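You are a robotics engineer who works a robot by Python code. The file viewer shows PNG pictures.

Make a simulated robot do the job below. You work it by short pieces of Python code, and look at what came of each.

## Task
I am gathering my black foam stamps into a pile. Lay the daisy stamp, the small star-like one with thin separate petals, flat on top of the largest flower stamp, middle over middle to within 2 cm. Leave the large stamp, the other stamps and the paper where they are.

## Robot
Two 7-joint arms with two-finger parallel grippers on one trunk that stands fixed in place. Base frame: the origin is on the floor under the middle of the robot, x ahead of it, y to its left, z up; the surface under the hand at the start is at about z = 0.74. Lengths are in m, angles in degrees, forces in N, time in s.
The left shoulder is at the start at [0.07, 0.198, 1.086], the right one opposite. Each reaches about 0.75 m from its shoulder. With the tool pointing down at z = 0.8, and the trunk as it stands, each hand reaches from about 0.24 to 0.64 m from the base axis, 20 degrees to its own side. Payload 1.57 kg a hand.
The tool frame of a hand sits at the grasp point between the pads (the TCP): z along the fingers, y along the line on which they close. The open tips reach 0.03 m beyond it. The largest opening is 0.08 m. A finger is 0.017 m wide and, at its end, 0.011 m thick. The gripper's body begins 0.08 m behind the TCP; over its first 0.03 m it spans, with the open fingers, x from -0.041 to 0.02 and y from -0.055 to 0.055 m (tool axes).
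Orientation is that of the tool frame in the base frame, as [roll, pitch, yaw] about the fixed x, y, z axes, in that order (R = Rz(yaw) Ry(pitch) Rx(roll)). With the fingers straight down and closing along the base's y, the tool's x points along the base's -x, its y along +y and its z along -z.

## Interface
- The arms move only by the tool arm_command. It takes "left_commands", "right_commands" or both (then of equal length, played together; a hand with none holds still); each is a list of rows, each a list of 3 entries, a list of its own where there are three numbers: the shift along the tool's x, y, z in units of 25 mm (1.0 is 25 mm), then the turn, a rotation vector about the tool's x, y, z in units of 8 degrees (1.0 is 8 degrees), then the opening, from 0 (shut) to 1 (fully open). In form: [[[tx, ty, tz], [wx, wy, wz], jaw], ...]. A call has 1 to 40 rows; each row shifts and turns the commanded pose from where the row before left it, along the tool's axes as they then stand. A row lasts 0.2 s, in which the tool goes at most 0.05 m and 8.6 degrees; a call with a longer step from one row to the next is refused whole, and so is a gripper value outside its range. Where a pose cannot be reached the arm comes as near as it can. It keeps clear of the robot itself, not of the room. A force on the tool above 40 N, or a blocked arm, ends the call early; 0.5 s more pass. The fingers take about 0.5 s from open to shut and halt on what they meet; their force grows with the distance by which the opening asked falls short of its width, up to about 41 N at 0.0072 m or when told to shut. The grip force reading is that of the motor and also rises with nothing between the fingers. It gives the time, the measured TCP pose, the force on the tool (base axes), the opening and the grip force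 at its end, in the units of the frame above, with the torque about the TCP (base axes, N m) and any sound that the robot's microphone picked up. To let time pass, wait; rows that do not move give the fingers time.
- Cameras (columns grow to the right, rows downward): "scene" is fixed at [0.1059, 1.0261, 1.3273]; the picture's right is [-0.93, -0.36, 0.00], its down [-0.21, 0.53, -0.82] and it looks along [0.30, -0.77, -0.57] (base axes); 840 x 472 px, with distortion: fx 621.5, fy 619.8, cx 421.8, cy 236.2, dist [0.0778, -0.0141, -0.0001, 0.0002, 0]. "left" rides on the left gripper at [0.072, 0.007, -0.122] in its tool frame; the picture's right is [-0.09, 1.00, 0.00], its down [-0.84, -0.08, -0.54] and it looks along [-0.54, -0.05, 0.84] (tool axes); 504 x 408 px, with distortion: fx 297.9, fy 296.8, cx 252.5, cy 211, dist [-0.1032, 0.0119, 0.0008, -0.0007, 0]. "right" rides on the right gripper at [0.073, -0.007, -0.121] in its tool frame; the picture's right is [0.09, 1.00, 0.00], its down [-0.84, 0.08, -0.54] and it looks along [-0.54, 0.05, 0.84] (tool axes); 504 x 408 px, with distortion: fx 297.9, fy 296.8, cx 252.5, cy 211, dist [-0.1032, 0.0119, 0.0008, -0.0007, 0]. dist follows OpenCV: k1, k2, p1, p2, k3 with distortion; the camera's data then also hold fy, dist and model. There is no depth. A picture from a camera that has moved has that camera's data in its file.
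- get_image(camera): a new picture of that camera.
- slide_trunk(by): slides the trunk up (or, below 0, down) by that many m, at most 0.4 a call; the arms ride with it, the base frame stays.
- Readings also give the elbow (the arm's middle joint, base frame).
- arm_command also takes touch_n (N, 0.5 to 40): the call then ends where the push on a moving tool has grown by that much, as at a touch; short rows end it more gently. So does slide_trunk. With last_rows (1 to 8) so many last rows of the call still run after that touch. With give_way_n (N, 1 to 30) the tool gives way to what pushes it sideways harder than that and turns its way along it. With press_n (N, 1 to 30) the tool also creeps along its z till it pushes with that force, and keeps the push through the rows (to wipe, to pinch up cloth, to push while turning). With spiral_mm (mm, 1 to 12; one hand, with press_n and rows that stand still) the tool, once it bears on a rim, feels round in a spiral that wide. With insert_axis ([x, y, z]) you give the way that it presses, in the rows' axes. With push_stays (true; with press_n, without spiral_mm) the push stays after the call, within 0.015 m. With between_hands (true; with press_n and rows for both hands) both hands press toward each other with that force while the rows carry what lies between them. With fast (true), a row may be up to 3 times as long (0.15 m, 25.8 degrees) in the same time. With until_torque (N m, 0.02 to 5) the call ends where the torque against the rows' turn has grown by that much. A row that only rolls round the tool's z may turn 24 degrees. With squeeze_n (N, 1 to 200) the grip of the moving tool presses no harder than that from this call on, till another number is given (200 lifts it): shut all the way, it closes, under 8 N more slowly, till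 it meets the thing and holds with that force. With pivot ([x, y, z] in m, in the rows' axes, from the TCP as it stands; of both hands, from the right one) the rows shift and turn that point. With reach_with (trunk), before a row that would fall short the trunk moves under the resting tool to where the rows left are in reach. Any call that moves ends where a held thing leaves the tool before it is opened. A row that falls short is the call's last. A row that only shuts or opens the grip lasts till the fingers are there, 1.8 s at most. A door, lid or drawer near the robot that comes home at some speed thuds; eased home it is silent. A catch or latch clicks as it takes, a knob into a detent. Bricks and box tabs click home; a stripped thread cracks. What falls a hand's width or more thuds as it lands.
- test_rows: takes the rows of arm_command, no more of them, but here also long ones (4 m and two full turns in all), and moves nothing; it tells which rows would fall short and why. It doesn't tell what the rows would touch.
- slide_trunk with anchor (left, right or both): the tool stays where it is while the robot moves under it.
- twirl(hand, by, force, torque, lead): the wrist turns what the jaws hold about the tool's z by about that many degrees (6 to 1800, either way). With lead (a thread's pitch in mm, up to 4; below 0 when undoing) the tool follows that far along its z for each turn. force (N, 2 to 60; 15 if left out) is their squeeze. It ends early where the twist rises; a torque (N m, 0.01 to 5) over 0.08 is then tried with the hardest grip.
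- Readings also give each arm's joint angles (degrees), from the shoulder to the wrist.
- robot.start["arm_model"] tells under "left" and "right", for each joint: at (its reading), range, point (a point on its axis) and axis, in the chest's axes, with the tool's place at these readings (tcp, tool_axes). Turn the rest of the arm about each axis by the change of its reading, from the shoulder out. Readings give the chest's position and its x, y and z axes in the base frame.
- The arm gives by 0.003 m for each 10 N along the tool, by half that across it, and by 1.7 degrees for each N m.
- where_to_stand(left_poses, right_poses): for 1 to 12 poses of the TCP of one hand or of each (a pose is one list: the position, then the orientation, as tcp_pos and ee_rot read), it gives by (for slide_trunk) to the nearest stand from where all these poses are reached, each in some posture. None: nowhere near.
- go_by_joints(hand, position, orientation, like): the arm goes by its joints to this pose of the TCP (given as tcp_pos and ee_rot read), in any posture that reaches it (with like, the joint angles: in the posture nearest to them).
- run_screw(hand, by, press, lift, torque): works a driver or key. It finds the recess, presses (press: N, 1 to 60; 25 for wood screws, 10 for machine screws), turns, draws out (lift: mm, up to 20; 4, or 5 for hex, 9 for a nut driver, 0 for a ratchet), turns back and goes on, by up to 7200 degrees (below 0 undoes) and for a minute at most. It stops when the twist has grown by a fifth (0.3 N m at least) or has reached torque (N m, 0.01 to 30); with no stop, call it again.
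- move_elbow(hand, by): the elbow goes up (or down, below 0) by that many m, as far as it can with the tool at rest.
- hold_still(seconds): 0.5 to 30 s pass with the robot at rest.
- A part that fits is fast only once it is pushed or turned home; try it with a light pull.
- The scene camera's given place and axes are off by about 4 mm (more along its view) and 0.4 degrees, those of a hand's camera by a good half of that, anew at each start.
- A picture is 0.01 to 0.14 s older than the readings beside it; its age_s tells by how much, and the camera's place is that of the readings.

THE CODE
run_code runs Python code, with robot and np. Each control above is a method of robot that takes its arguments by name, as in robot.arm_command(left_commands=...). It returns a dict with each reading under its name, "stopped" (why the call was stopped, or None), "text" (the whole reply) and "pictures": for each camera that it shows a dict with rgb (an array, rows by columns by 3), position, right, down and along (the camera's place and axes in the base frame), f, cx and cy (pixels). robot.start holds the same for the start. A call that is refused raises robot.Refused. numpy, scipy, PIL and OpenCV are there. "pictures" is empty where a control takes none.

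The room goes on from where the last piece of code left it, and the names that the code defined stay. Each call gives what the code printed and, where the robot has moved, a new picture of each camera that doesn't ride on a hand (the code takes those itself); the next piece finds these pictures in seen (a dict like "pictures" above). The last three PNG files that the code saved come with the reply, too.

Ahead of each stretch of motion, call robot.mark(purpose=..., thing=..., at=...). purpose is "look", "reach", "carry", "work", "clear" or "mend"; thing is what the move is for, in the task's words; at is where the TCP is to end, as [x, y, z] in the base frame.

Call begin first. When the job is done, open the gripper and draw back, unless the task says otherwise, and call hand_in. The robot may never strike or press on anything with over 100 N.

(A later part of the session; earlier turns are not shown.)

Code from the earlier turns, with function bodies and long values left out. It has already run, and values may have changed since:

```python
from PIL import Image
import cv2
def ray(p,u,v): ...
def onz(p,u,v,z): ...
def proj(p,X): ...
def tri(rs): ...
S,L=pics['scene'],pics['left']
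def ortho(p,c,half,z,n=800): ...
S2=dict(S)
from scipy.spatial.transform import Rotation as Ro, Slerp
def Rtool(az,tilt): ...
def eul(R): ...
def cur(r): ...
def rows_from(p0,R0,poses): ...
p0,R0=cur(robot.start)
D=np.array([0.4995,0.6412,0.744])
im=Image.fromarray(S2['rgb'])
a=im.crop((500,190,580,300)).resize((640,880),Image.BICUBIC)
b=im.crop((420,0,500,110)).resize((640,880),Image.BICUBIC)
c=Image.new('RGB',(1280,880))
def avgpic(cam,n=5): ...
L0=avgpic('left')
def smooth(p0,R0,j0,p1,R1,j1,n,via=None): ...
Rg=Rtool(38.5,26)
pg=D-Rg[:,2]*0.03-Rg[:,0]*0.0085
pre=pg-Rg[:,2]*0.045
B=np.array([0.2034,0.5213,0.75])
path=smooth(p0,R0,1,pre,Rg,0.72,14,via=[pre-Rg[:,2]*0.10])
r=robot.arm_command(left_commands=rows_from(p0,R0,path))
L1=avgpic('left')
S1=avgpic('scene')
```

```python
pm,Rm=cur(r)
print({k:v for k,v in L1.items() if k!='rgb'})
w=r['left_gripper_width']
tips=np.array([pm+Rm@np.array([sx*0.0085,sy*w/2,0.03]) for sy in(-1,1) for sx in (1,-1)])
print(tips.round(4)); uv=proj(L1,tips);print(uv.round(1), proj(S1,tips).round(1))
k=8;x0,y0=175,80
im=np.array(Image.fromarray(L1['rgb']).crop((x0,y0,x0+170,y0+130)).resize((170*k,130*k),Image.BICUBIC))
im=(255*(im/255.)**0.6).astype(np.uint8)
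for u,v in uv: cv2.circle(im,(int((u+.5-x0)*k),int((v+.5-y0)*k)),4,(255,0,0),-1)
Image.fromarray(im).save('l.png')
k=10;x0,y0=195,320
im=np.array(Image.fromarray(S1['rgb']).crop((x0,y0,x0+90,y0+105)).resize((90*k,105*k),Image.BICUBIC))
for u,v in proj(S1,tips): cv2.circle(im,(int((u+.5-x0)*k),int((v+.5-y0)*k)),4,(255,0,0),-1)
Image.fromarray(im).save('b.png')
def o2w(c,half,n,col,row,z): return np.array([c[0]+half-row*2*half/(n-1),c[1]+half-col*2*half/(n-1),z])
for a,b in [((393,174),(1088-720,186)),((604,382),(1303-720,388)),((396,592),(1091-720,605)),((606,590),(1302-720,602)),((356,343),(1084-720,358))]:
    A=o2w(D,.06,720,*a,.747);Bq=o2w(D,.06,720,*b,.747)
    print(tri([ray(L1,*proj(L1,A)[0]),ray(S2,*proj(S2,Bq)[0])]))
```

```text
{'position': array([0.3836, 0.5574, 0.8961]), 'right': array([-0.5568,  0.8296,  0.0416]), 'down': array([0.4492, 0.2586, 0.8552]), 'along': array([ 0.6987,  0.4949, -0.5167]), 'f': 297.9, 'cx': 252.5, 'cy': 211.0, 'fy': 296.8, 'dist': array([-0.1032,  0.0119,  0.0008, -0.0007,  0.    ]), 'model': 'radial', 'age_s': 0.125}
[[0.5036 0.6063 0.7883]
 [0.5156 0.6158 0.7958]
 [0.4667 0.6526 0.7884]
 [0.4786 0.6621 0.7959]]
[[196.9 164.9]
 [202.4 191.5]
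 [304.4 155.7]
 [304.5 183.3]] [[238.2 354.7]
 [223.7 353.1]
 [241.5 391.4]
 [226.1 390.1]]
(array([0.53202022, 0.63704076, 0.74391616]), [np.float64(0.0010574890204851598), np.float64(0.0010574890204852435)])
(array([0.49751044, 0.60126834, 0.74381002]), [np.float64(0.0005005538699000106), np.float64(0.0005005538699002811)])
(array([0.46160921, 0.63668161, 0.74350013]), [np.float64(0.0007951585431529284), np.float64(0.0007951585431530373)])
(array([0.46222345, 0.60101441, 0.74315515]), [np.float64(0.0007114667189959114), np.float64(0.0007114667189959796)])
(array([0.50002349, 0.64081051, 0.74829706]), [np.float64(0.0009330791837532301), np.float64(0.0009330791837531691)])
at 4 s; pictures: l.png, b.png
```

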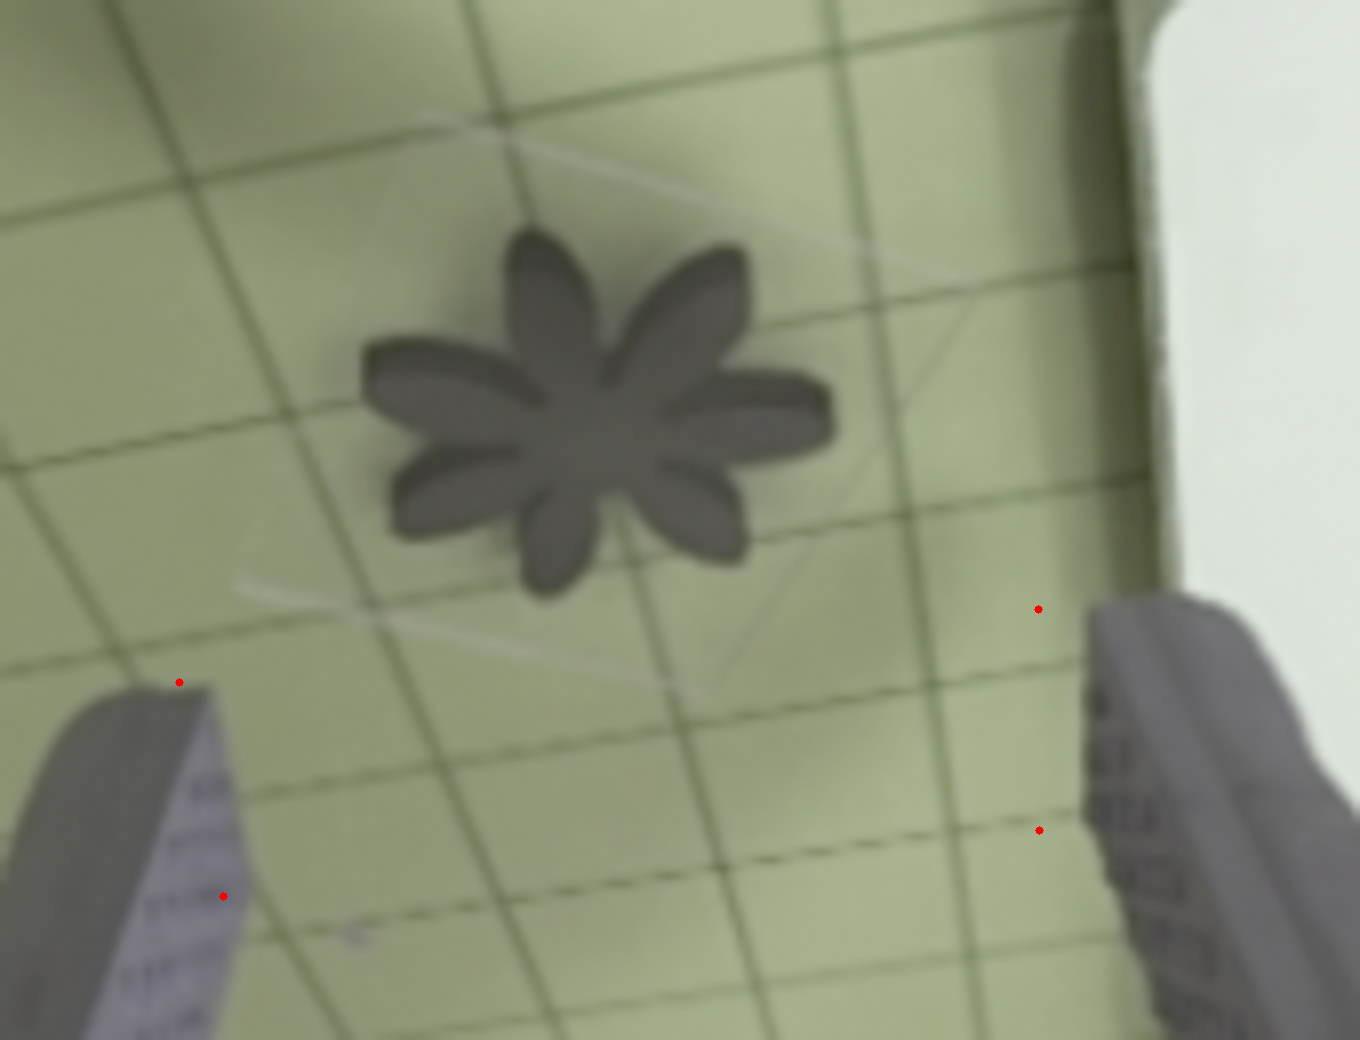

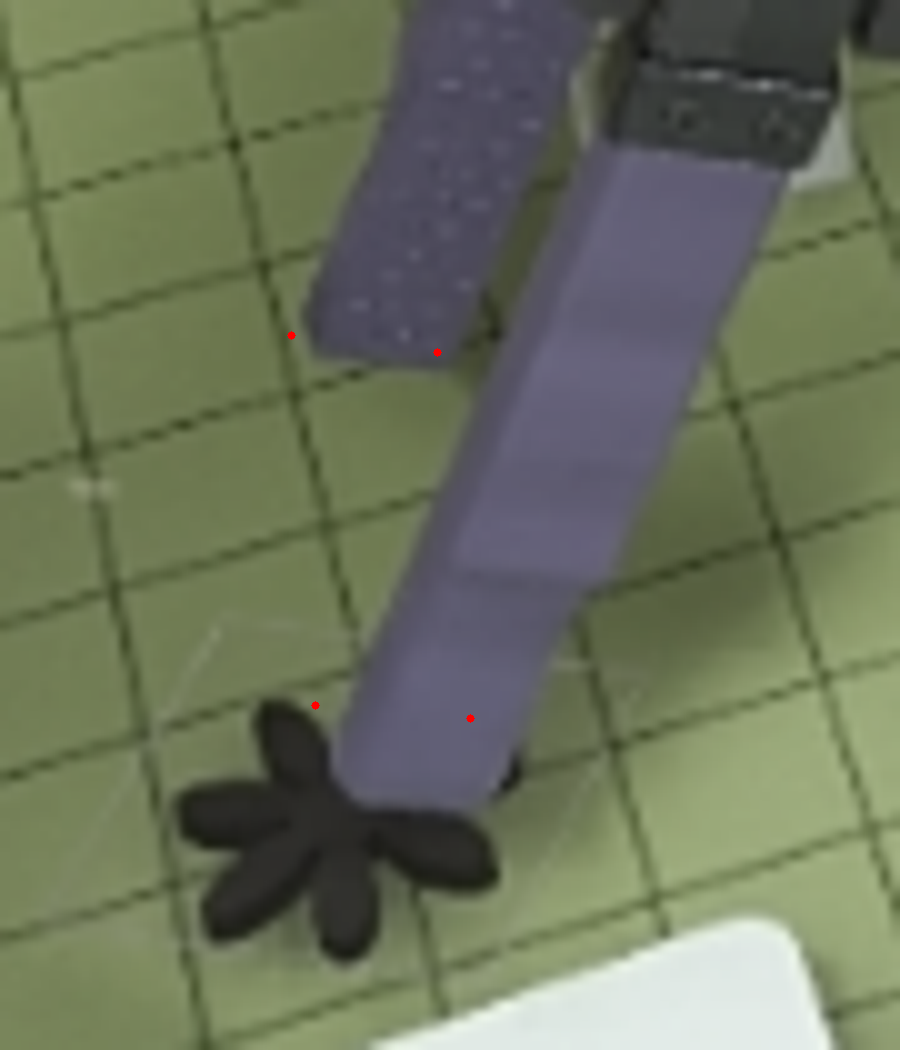

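```python
def zz(c,r_): return (c/8+175-.5,r_/8+80-.5)
a=np.radians(38.5);rad=np.array([np.cos(a),np.sin(a),0]);lat=np.array([-np.sin(a),np.cos(a),0])
C=onz(L1,*zz(595,437),0.748);print('centre',C)
for n,q in dict(P3=(834,425),P4=(748,292),P5=(528,270),P6=(362,385),P7=(392,528),P1=(540,600),P2=(745,562)).items():
    X=onz(L1,*zz(*q),0.748)-C;print(n,(1000*np.array([X@rad,X@lat])).round(1))
for q in [(420,115),(985,285),(705,695),(232,585),(1135,265),(1150,470)]:
    X=onz(L1,*zz(*q),0.7435)-C;print('film/laptop',(1000*np.array([X@rad,X@lat])).round(1))
g=[onz(L1,*zz(*q),0.7435) for q in [(190,182),(503,120),(838,50),(878,305),(908,515),(933,683),(955,830)]]
print([round(1000*np.linalg.norm(g[i+1]-g[i]),2) for i in range(6)])
# finger corners seen, on the plane z_tool=0.03
for q in [(213,688),(255,890),(1090,603),(1083,815)]:
    o,d=ray(L1,*zz(*q));o=Rm.T@(o-pm);d=Rm.T@d;print((1000*(o+d*(0.03-o[2])/d[2])).round(1))
print(robot.get_image(camera='left')['text'])
```

```text
centre [0.5012659  0.64086515 0.748     ]
P3 [ 1.  20.2]
P4 [-14.4  13.5]
P5 [-18.6  -3.6]
P6 [ -8.3 -18.5]
P7 [  8.7 -18.7]
P1 [19.8 -6.9]
P2 [17. 12.]
film/laptop [-30.7 -10.3]
film/laptop [-9.1 33.2]
film/laptop [40.8  7.4]
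film/laptop [ 18.9 -35.5]
film/laptop [-10.   45.5]
film/laptop [14.1 49.1]
[np.float64(24.86), np.float64(25.67), np.float64(25.34), np.float64(25.46), np.float64(24.54), np.float64(25.51)]
[  7.9 -27.3  30. ]
[ -8.2 -27.2  30. ]
[ 8.7 33.1 30. ]
[-7.5 32.7 30. ]
taken
at 4 s; pictures: none, as the robot has not moved
```

```python
AZ=49.7;a=np.radians(AZ);rad=np.array([np.cos(a),np.sin(a),0]);lat=np.array([-np.sin(a),np.cos(a),0])
Rg=Rtool(AZ,25)
corner=C+rad*0.0025+lat*(-0.0002-0.0028);corner[2]=0.7495
p1=corner-Rg[:,2]*0.03-Rg[:,0]*0.0085
path=smooth(pm,Rm,0.72,p1,Rg,0.62,7,via=[p1+np.array([0,0,0.018])-rad*0.003])
t=robot.test_rows(left_commands=rows_from(pm,Rm,path+[(p1-[0,0,0.011],Rg,0.62)]))['text'];print(t,p1)
if t.startswith('every'):
    robot.mark(purpose='reach',thing='daisy stamp',at=(p1-[0,0,0.0055]).tolist())
    r=robot.arm_command(left_commands=rows_from(pm,Rm,path));print(r['text'])
    pm,Rm=cur(r)
    L2=avgpic('left')
    def zoomL(p,name='l.png'):
        k=8;x0,y0=175,100
        im=np.array(Image.fromarray(p['rgb']).crop((x0,y0,x0+170,y0+130)).resize((170*k,130*k),Image.BICUBIC))
        Image.fromarray((255*(im/255.)**0.6).astype(np.uint8)).save(name)
    def zoomS(p,x0,y0,name='b.png',w=110,h=90,k=10):
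        im=np.array(Image.fromarray(p['rgb']).crop((x0,y0,x0+w,y0+h)).resize((w*k,h*k),Image.BICUBIC))
        Image.fromarray((255*(im/255.)**0.7).astype(np.uint8)).save(name)
    zoomL(L2);zoomS(avgpic('scene'),175,345)
```

```text
every row is in reach [0.50195314 0.63703723 0.78028149]
clock: 6.0
left_tcp_pos: [0.5012, 0.6392, 0.7792]
left_ee_rot: [180.0, 25.0, -130.5]
left_force: [-0.9, -0.1, 0.0]
left_moment: [-0.02, 0.02, 0.02]
left_gripper_width: 0.0498
left_finger_force: 0.1
left_joint angles: [81.9, 25.9, 111.8, 46.6, 95.6, 49.2, 150.4]
left_elbow: [0.2786, 0.3329, 1.0467]
right_tcp_pos: [0.4243, 0.0396, 0.9785]
right_ee_rot: [-179.9, -0.1, 180.0]
right_force: [-0.8, 0.5, 0.7]
right_moment: [0.02, -0.05, -0.02]
right_gripper_width: 0.0802
right_finger_force: 0.1
right_joint angles: [83.9, 9.5, -64.4, 97.9, 86.9, -115.1, 86.3]
right_elbow: [0.3209, -0.2161, 1.0706]
left joints allow a turn about the tool's z of: [330.0, -20.0]
trunk travel left (down, up): [-0.659, 0.281]
chest position: [0.0029, 0.0016, 1.0857]
chest axes: [[1.0, 0.0, -0.003], [0.0, 1.0, -0.0017], [0.003, 0.0017, 1.0]]
at 6 s; pictures: scene, l.png, b.png
```

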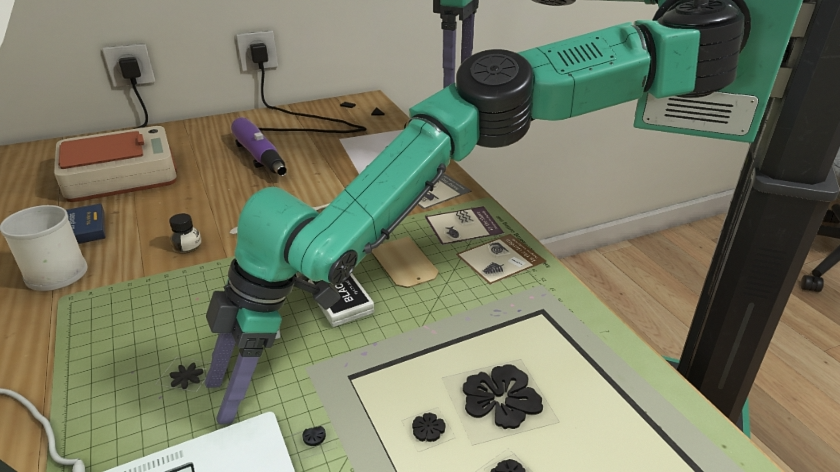

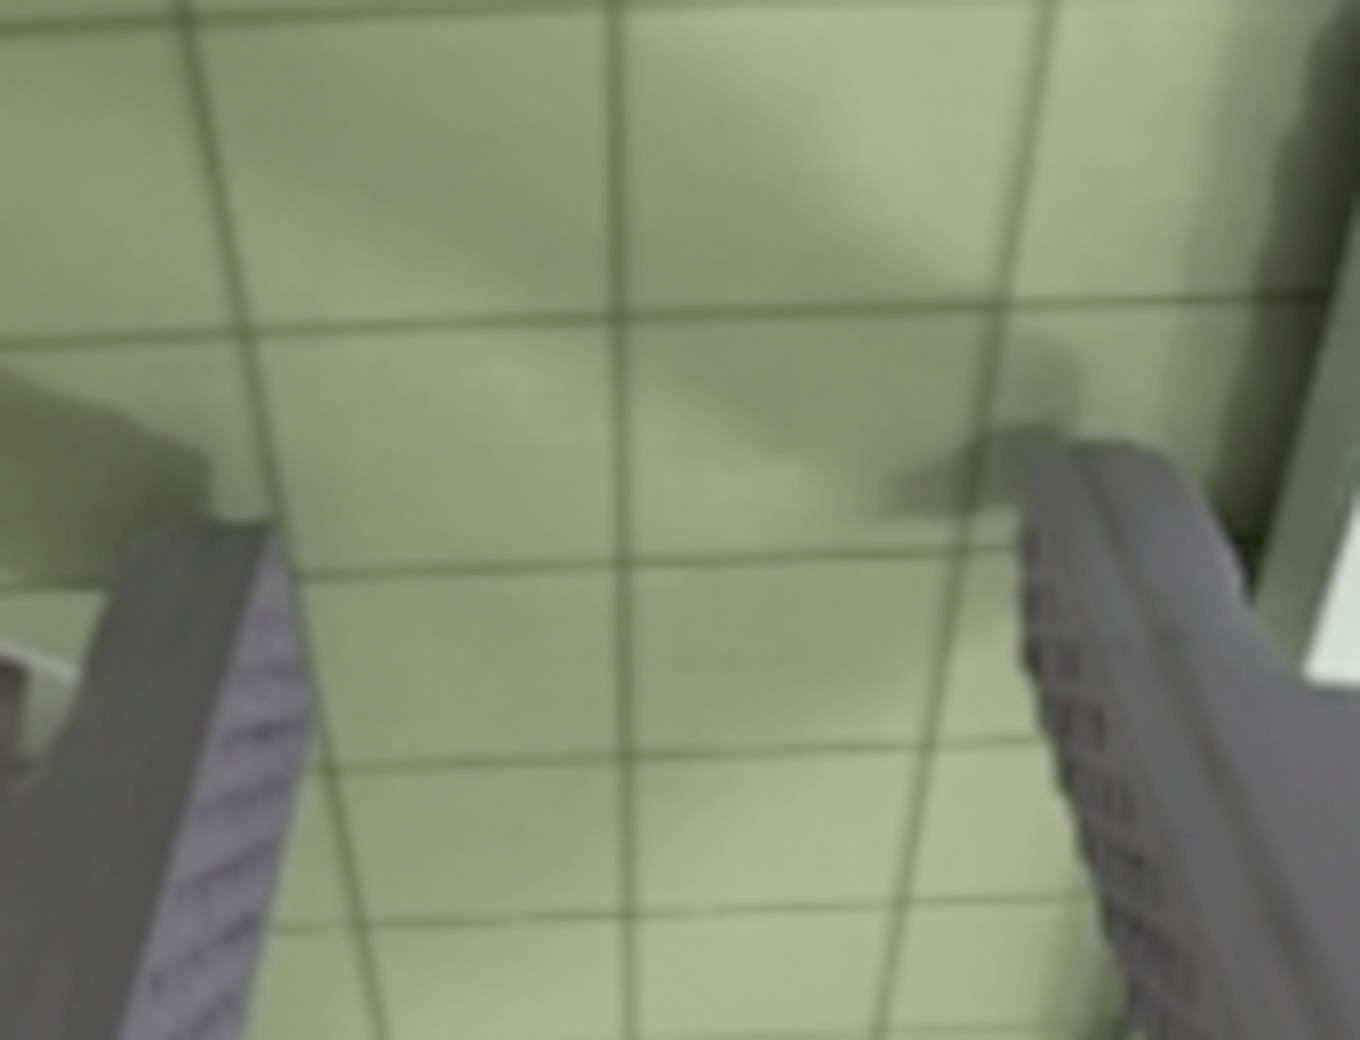

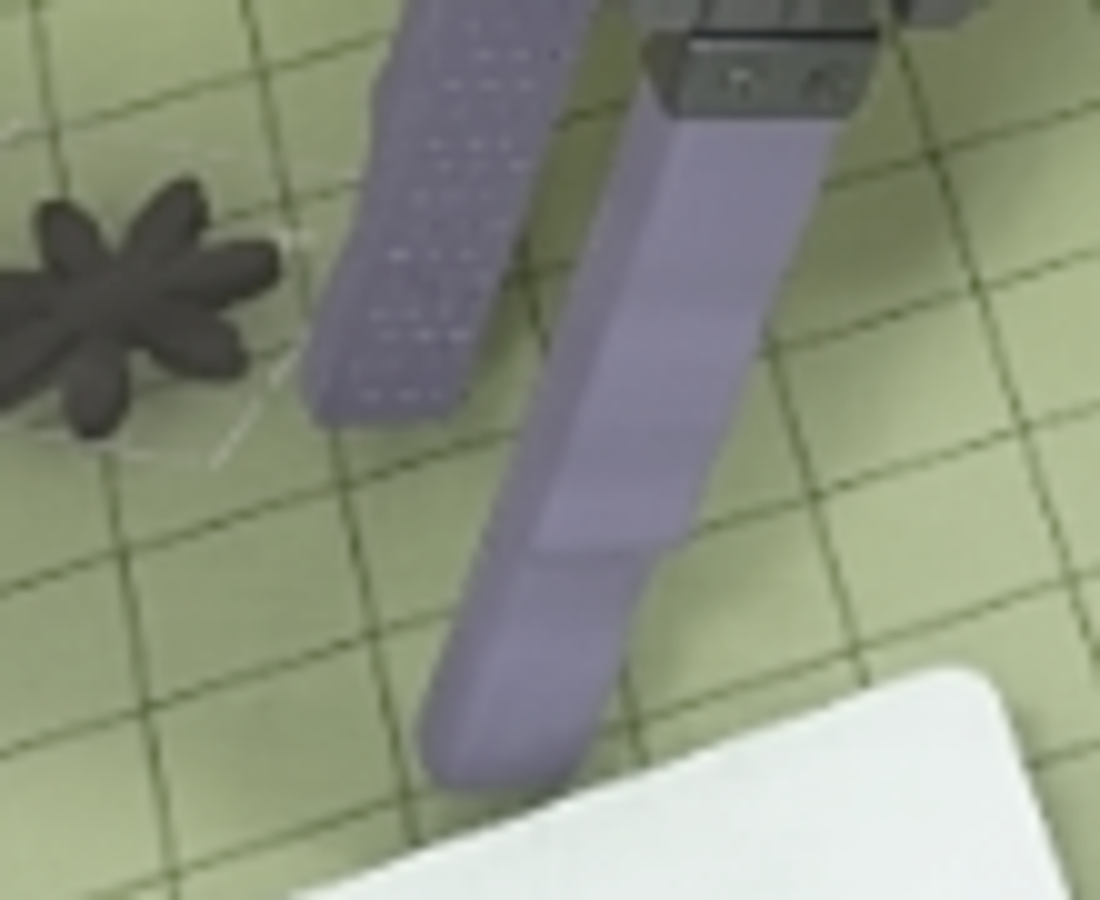

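```python
S3=avgpic('scene');L2=avgpic('left')
def blob(p,c,half,z,thr=70,n=600):
    o=ortho(p,c,half,z,n);m=(o.max(2)<thr)&(o.max(2)>3)
    k,lab,st,ce=cv2.connectedComponentsWithStats(m.astype(np.uint8));i=1+np.argmax(st[1:,4])
    return o2w(c,half,n,*ce[i],z),st[i,4]
d1=onz(S3,186,375,0.746)
b0=blob(S2,D,0.03,0.746,60);b1=blob(S3,d1,0.03,0.746,60);print(b0,b1,b1[0]-b0[0])
C2=C+b1[0]-b0[0];print(C2)
Image.fromarray(L2['rgb']).resize((1260,1020),Image.BICUBIC).save('l.png')
Image.fromarray(np.hstack([ortho(L2,C2,0.06,0.747,720),ortho(S3,C2,0.06,0.747,720)])).save('a.png')
sh=np.array([0.07,0.198]);v=C2[:2]-sh;print(np.linalg.norm(v),np.degrees(np.arctan2(v[1],v[0])))
for az in [40,49.7]:
  for tilt in [25,30,33,36,39,42,45]:
    R=Rtool(az,tilt); p=np.array([*C2[:2],0.742])+rad*0.0025-R[:,2]*0.03-R[:,0]*0.0085
    w=robot.where_to_stand(left_poses=[list(p)+list(eul(R))])
    t=robot.test_rows(left_commands=rows_from(pm,Rm,[(p+[0,0,0.03],R,0.62),(p,R,0.62)]))
    print(az,tilt,p.round(3),w['text'],'|',t['text'])
```

```text
(array([0.49945828, 0.64094494, 0.746     ]), np.int32(91762)) (array([0.57390913, 0.62547258, 0.746     ]), np.int32(97272)) [ 0.07445085 -0.01547236  0.        ]
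[0.57571675 0.62539279 0.748     ]
0.6621284045821118 40.20191691392951
40 25 [0.574 0.624 0.773] by: None | left hand would fall short: row 1, 2 (row 1: the arm is stretched; short by 0.049 m and 6.0 degrees; no clear posture reaches the last pose from here; with reach_with the robot looks for a place from which the rows are in reach)
40 30 [0.571 0.622 0.772] by: None | left hand would fall short: row 1, 2 (row 1: the arm is stretched; short by 0.025 m and 4.0 degrees; the last pose is in reach with the trunk moved by -0.1 m; with reach_with the robot looks for a place from which the rows are in reach)
40 33 [0.57  0.621 0.772] by: None | left hand would fall short: row 2 (row 2: the arm is stretched; short by 0.019 m and 0.0 degrees; the last pose is in reach with the trunk moved by -0.05 m; with reach_with the robot looks for a place from which the rows are in reach)
40 36 [0.569 0.62  0.771] by: None | every row is in reach
40 39 [0.568 0.619 0.771] by: -0.1 | every row is in reach
40 42 [0.567 0.618 0.77 ] by: -0.1 | every row is in reach
40 45 [0.566 0.618 0.769] by: -0.1 | every row is in reach
49.7 25 [0.574 0.624 0.773] by: None | left hand would fall short: row 1, 2 (row 1: the arm is stretched; short by 0.052 m and 0.0 degrees; no clear posture reaches the last pose from here; with reach_with the robot looks for a place from which the rows are in reach)
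49.7 30 [0.572 0.621 0.772] by: None | left hand would fall short: row 1, 2 (row 1: joint 7 at its end (1 is at the shoulder); short by 0.029 m and 2.0 degrees; the last pose is in reach with the trunk moved by -0.1 m; with reach_with the robot looks for a place from which the rows are in reach)
49.7 33 [0.571 0.62  0.772] by: None | left hand would fall short: row 2 (row 2: joint 7 at its end (1 is at the shoulder); short by 0.021 m and 0.0 degrees; the last pose is in reach with the trunk moved by -0.05 m; with reach_with the robot looks for a place from which the rows are in reach)
49.7 36 [0.57  0.619 0.771] by: None | every row is in reach
49.7 39 [0.569 0.618 0.771] by: None | every row is in reach
49.7 42 [0.568 0.617 0.77 ] by: -0.1 | every row is in reach
49.7 45 [0.568 0.616 0.769] by: -0.1 | every row is in reach
at 6 s; pictures: scene, l.png, a.png
```

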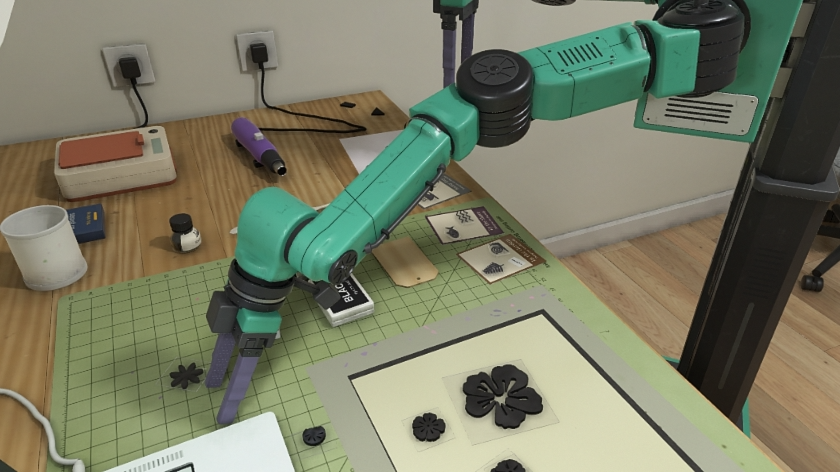

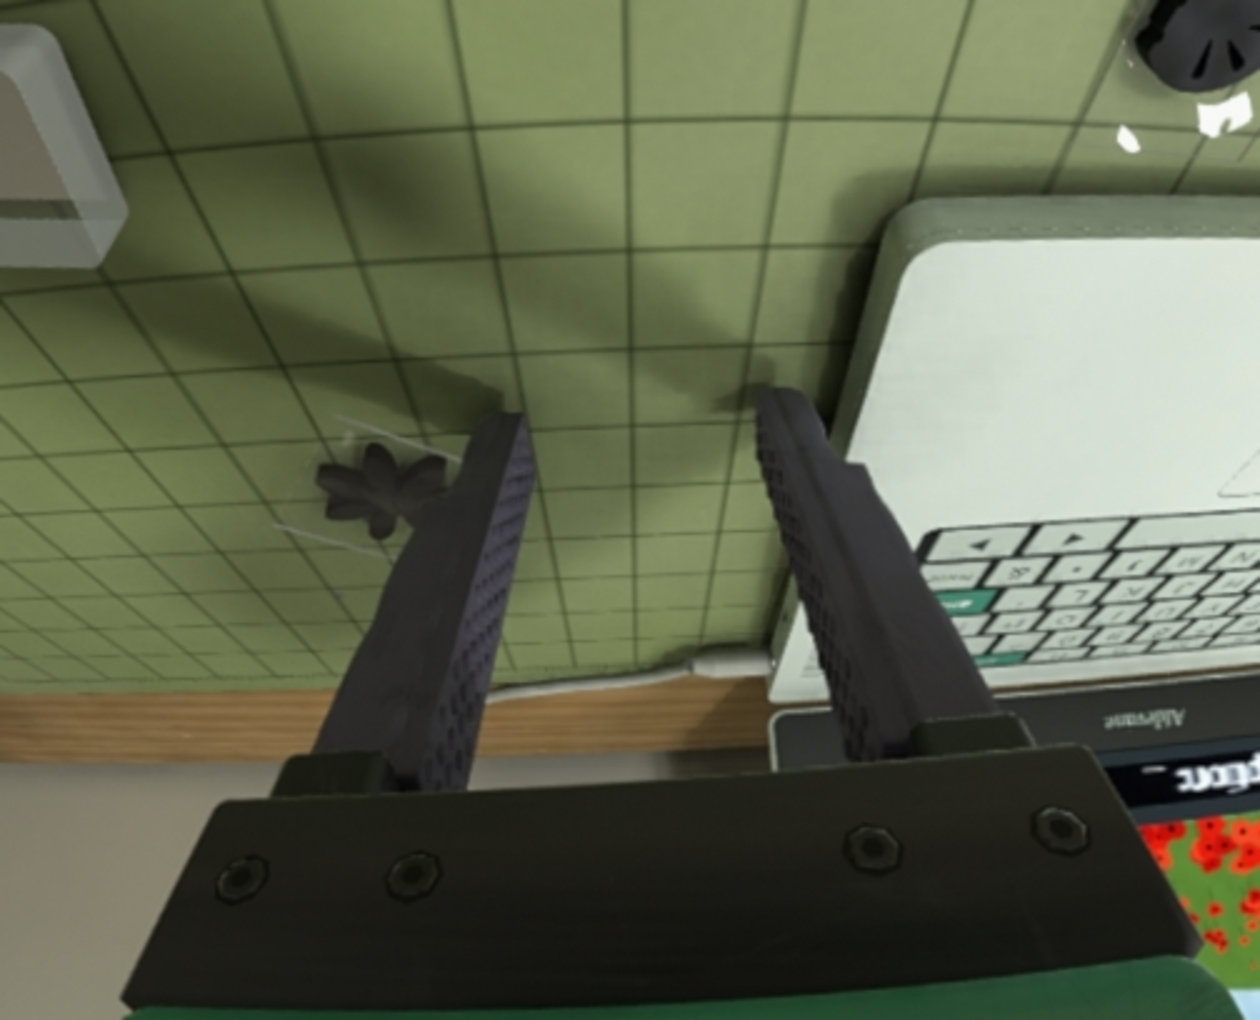

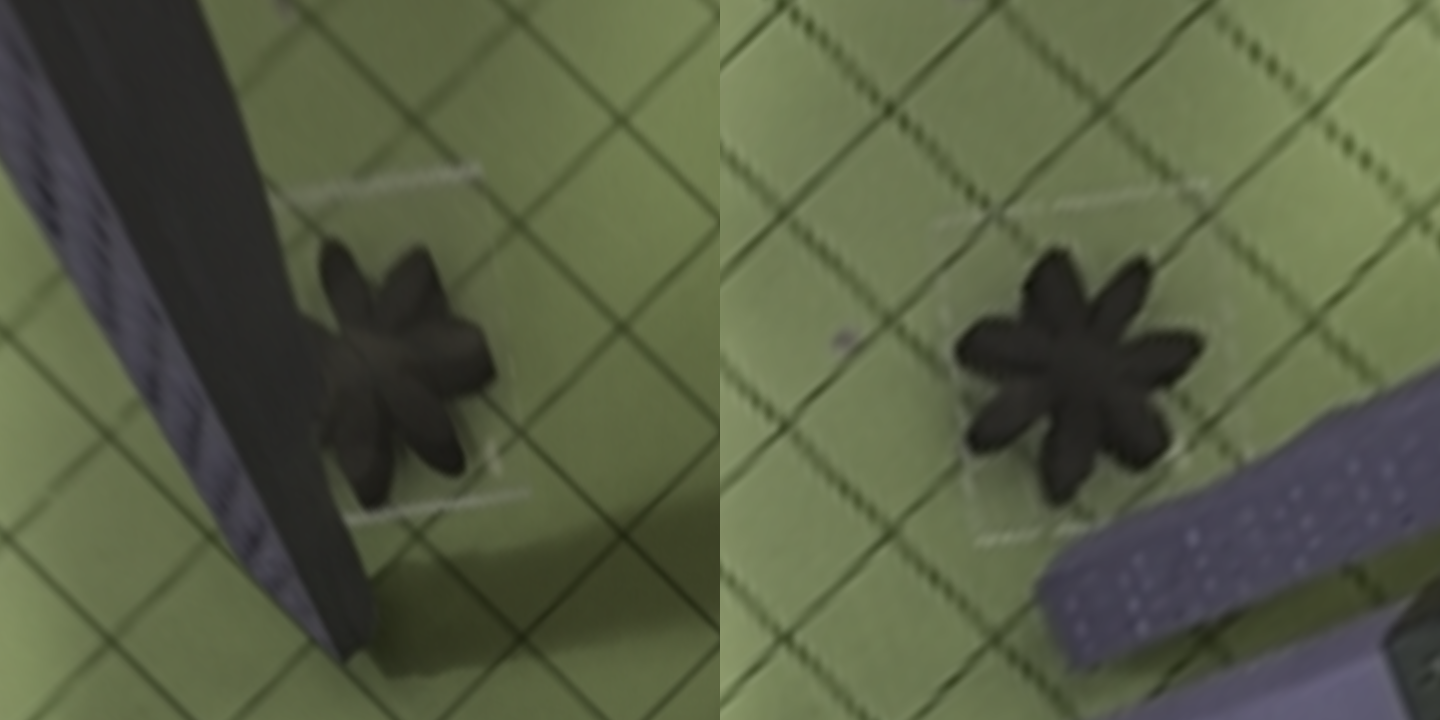

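```python
# turn of the daisy between the two scene pictures
def mask(p,c): 
    o=ortho(p,c,0.028,0.746,280).astype(float);return np.clip((95-o[...,1])/45,0,1)*(o[...,2]<o[...,1]+6)
m0=mask(S2,b0[0]).astype(np.float32);m1=mask(S3,b1[0]).astype(np.float32)
W=np.eye(2,3,dtype=np.float32);cc,W=cv2.findTransformECC(m0,m1,W,cv2.MOTION_EUCLIDEAN)
print(cc,np.degrees(np.arctan2(W[1,0],W[0,0])),(W@[139.5,139.5,1]-139.5)*0.2)
AZ=46.7;a=np.radians(AZ);rad=np.array([np.cos(a),np.sin(a),0]);lat=np.array([-np.sin(a),np.cos(a),0])
for tilt in [37,38,39]:
    Rg=Rtool(AZ,tilt)
    corner=C2+rad*0.002+lat*(-0.003);corner[2]=0.756
    p1=corner-Rg[:,2]*0.03-Rg[:,0]*0.0085
    path=smooth(pm,Rm,0.62,p1,Rg,0.62,9,via=[pm+[0,0,0.035],p1+[0,0,0.025]])
    pg=p1-[0,0,0.016]
    print(tilt,robot.test_rows(left_commands=rows_from(pm,Rm,path+[(pg+rad*0.004,Rg,0.62)]))['text'])
    for az in [46.7,57,67]:
        Rp=Rtool(az,tilt);pp=B-Rp[:,2]*0.03-Rp[:,0]*0.0085
        path2=smooth(pg,Rg,0,pp,Rp,0,15,via=[pg+[0,0,0.08],pp+[0,0,0.08]])
        print('  ',az,robot.test_rows(left_commands=rows_from(pm,Rm,path+[(pg,Rg,0.7)]+path2))['text'])
```

```text
0.9678747056078355 2.884937 [-0.05514218  0.03501688]
37 every row is in reach
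   46.7 every row is in reach
   57 left hand would fall short: row 23, 24, 25 (row 23: joint 4, 5 at its end (1 is at the shoulder); short by 0.01 m and 1.0 degrees; another posture of the arm reaches the last pose; with reach_with the robot looks for a place from which the rows are in reach)
   67 left hand would fall short: row 22, 23, 24, 25 (row 22: joint 4, 5 at its end (1 is at the shoulder); short by 0.016 m and 1.0 degrees; another posture of the arm reaches the last pose; with reach_with the robot looks for a place from which the rows are in reach)
38 every row is in reach
   46.7 every row is in reach
   57 left hand would fall short: row 22, 23, 24, 25 (row 22: joint 4, 5 at its end (1 is at the shoulder); short by 0.011 m and 0.0 degrees; another posture of the arm reaches the last pose; with reach_with the robot looks for a place from which the rows are in reach)
   67 left hand would fall short: row 21, 22, 23, 24, 25 (row 21: joint 4, 5 at its end (1 is at the shoulder); short by 0.006 m and 0.0 degrees; another posture of the arm reaches the last pose; with reach_with the robot looks for a place from which the rows are in reach)
39 every row is in reach
   46.7 every row is in reach
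   57 left hand would fall short: row 22, 23, 24, 25 (row 22: joint 4, 5 at its end (1 is at the shoulder); short by 0.021 m and 1.0 degrees; another posture of the arm reaches the last pose; with reach_with the robot looks for a place from which the rows are in reach)
   67 left hand would fall short: row 21, 22, 23, 24, 25 (row 21: joint 4, 5 at its end (1 is at the shoulder); short by 0.017 m and 1.0 degrees; another posture of the arm reaches the last pose; with reach_with the robot looks for a place from which the rows are in reach)
at 6 s; pictures: scene
```

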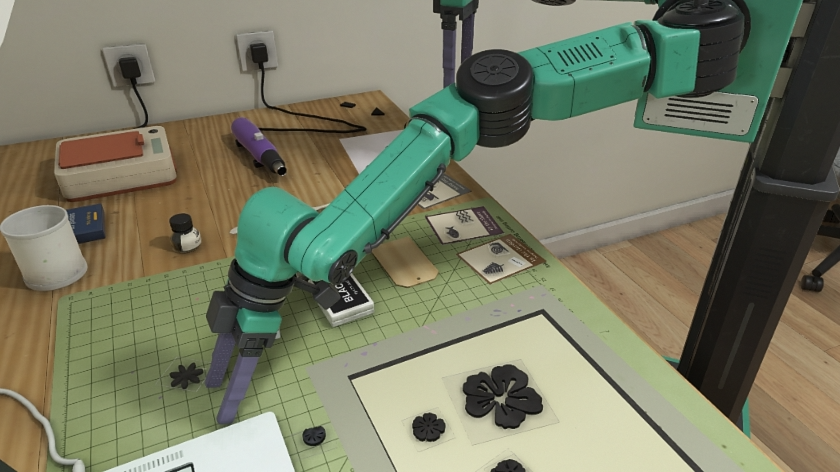

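```python
TILT=38;Rg=Rtool(AZ,TILT)
corner=C2+rad*0.001+lat*(-0.003);corner[2]=0.7545
p1=corner-Rg[:,2]*0.03-Rg[:,0]*0.0085
path=smooth(pm,Rm,0.62,p1,Rg,0.62,9,via=[pm+[0,0,0.035],p1+[0,0,0.022]])
robot.mark(purpose='mend',thing='daisy stamp',at=p1.tolist())
r=robot.arm_command(left_commands=rows_from(pm,Rm,path));print(p1,r['text'])
pm,Rm=cur(r)
L3=avgpic('left');S4=avgpic('scene');zoomL(L3);zoomS(S4,135,320)
Image.fromarray(ortho(L3,C2,0.06,0.747,720)).save('a.png')
```

```text
[0.5705126  0.61549595 0.78337345] clock: 8.2
left_tcp_pos: [0.5724, 0.6136, 0.7839]
left_ee_rot: [-179.9, 38.0, -133.3]
left_force: [0.8, 0.0, 0.0]
left_moment: [-0.01, 0.01, -0.02]
left_gripper_width: 0.0498
left_finger_force: 0.1
left_joint angles: [80.0, 18.6, 114.6, 46.8, 104.1, 33.4, 146.2]
left_elbow: [0.292, 0.3013, 1.0361]
right_tcp_pos: [0.4243, 0.0395, 0.9785]
right_ee_rot: [-179.9, -0.1, 180.0]
right_force: [0.6, -0.9, 0.7]
right_moment: [0.02, -0.02, -0.01]
right_gripper_width: 0.0802
right_finger_force: 0.0
right_joint angles: [83.9, 9.4, -64.4, 97.9, 86.9, -115.1, 86.3]
right_elbow: [0.3209, -0.2161, 1.0706]
left joints allow a turn about the tool's z of: [350.0, -20.0]
trunk travel left (down, up): [-0.659, 0.281]
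chest position: [0.003, 0.0014, 1.0857]
chest axes: [[1.0, 0.0, -0.0031], [0.0, 1.0, -0.0015], [0.0031, 0.0015, 1.0]]
at 8 s; pictures: scene, l.png, b.png, a.png
```

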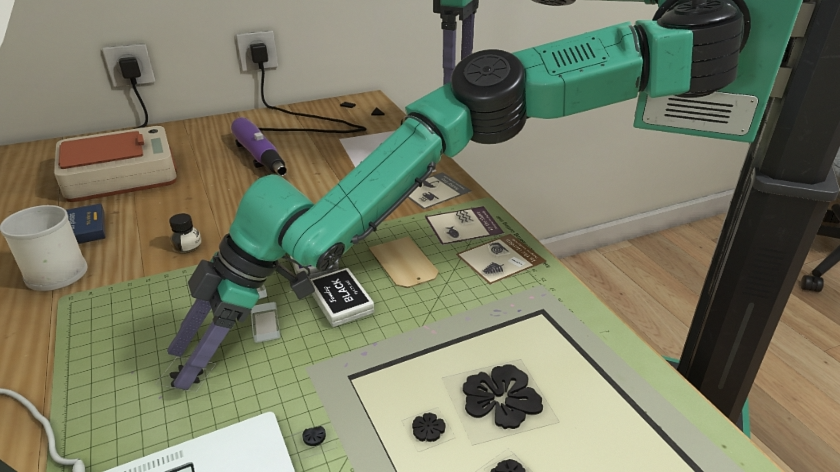

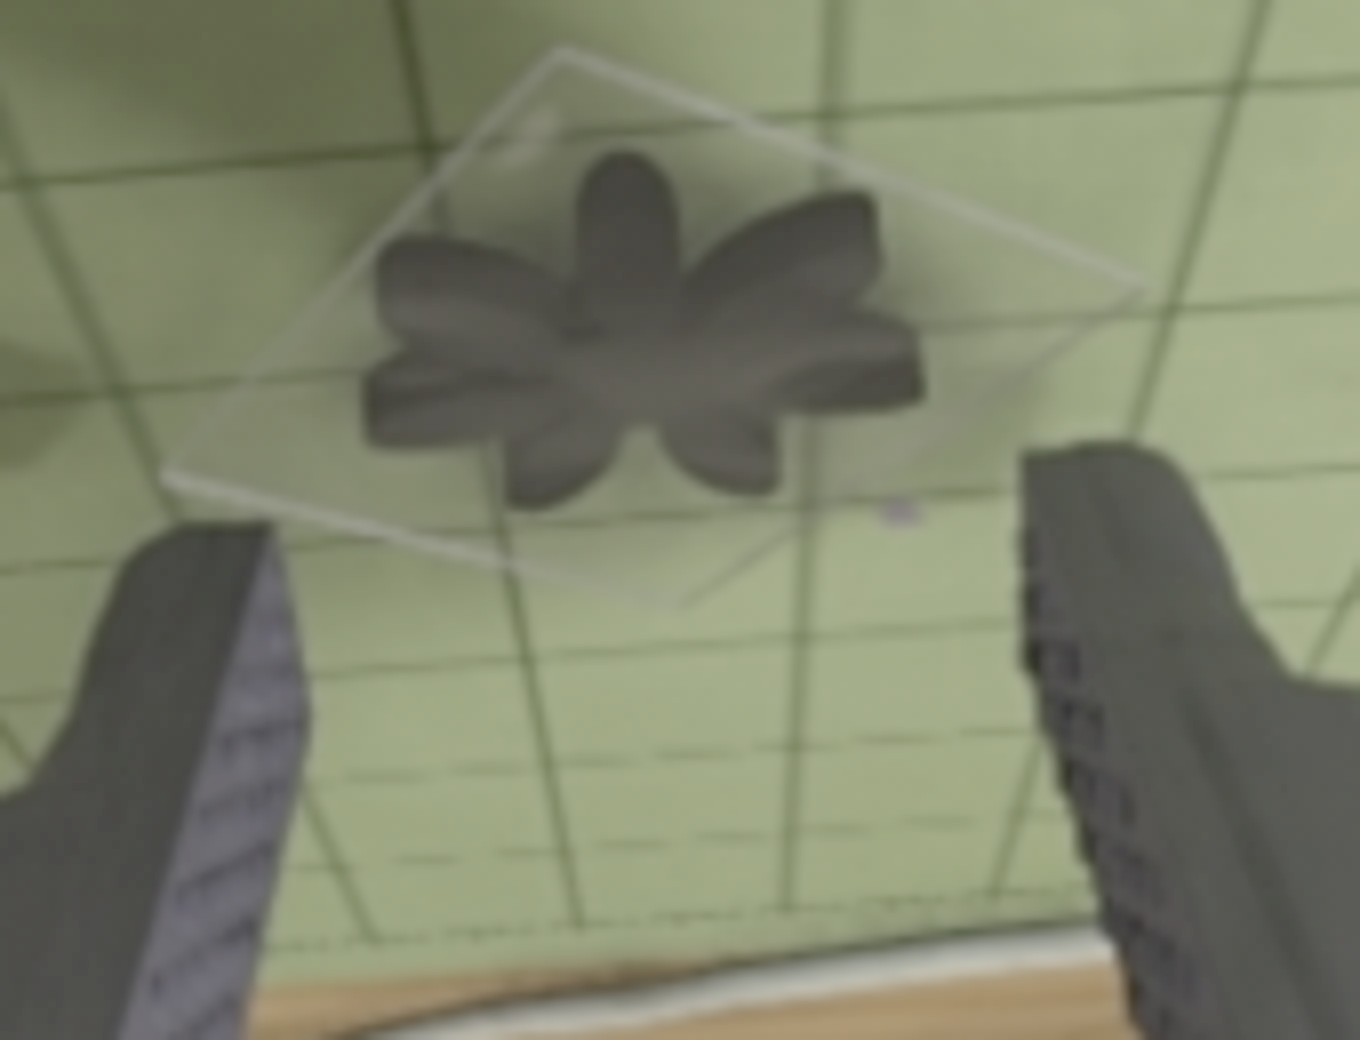

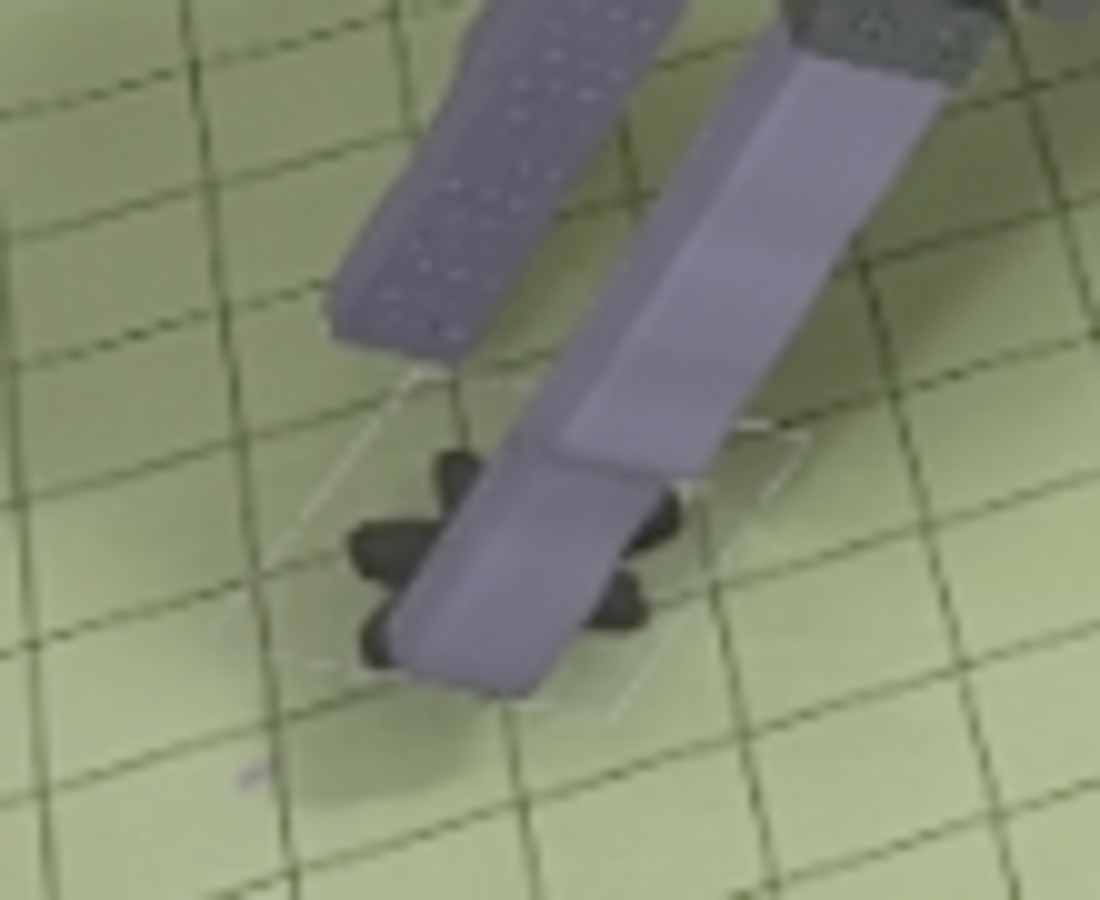

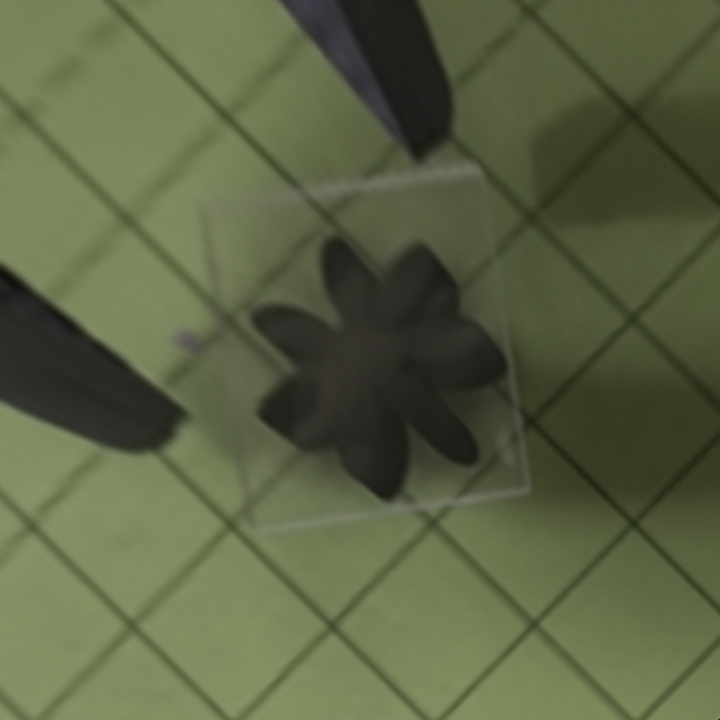

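```python
def zl(c,r_): return (c/8+175-.5,r_/8+100-.5)
def zs(c,r_,x0=135,y0=320): return (c/10+x0-.5,r_/10+y0-.5)
for n,l,s in [('near',(562,50),(810,435)),('+lat',(1148,287),(612,720)),('-lat',(160,478),(418,370)),('far',(678,607),(205,655)),('spot on mat',(900,513),(252,775)),('grid',(803,510),(276,706)),('grid',(826,121),(711,573))]:
    X,e=tri([ray(L3,*zl(*l)),ray(S4,*zs(*s))]);print(n,X.round(4),np.round(e,4))
print('large stamp film')
for n,l,s in [('a',(513,110),(1518,368)),('b',(633,243),(1168,462)),('c',(515,345),(1048,190)),('d',(395,235),(1367,118))]:
    X,e=tri([ray(L0,l[0]/2-.5,l[1]/2-.5),ray(S2,s[0]/4+180-.5,s[1]/4+330-.5)]);print(n,X.round(4),np.round(e,4))
zoomS(S4,435,345,'b.png',130,105,10)
zoomS(S4,280,405,'a.png',70,60,14)
im=np.array(Image.fromarray(L0['rgb']).crop((185,45,335,185)).resize((1200,1120),Image.BICUBIC));Image.fromarray((255*(im/255.)**0.7).astype(np.uint8)).save('l.png')
```

```text
near [0.5524 0.5963 0.7477] [0.0006 0.0006]
+lat [0.5463 0.6426 0.747 ] [0.0008 0.0008]
-lat [0.6053 0.6042 0.748 ] [0.0007 0.0007]
far [0.5991 0.6504 0.7469] [0.0013 0.0013]
spot on mat [0.5839 0.661  0.742 ] [0.0005 0.0005]
grid [0.5872 0.6524 0.7433] [0.0002 0.0002]
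grid [0.5518 0.6171 0.7435] [0. 0.]
large stamp film
a [0.1322 0.5275 0.7437] [0.0013 0.0013]
b [0.2152 0.5952 0.7441] [0.0007 0.0007]
c [0.2782 0.5161 0.7466] [0.0001 0.0001]
d [0.1952 0.4496 0.7465] [0.0016 0.0016]
at 8 s; pictures: b.png, a.png, l.png
```

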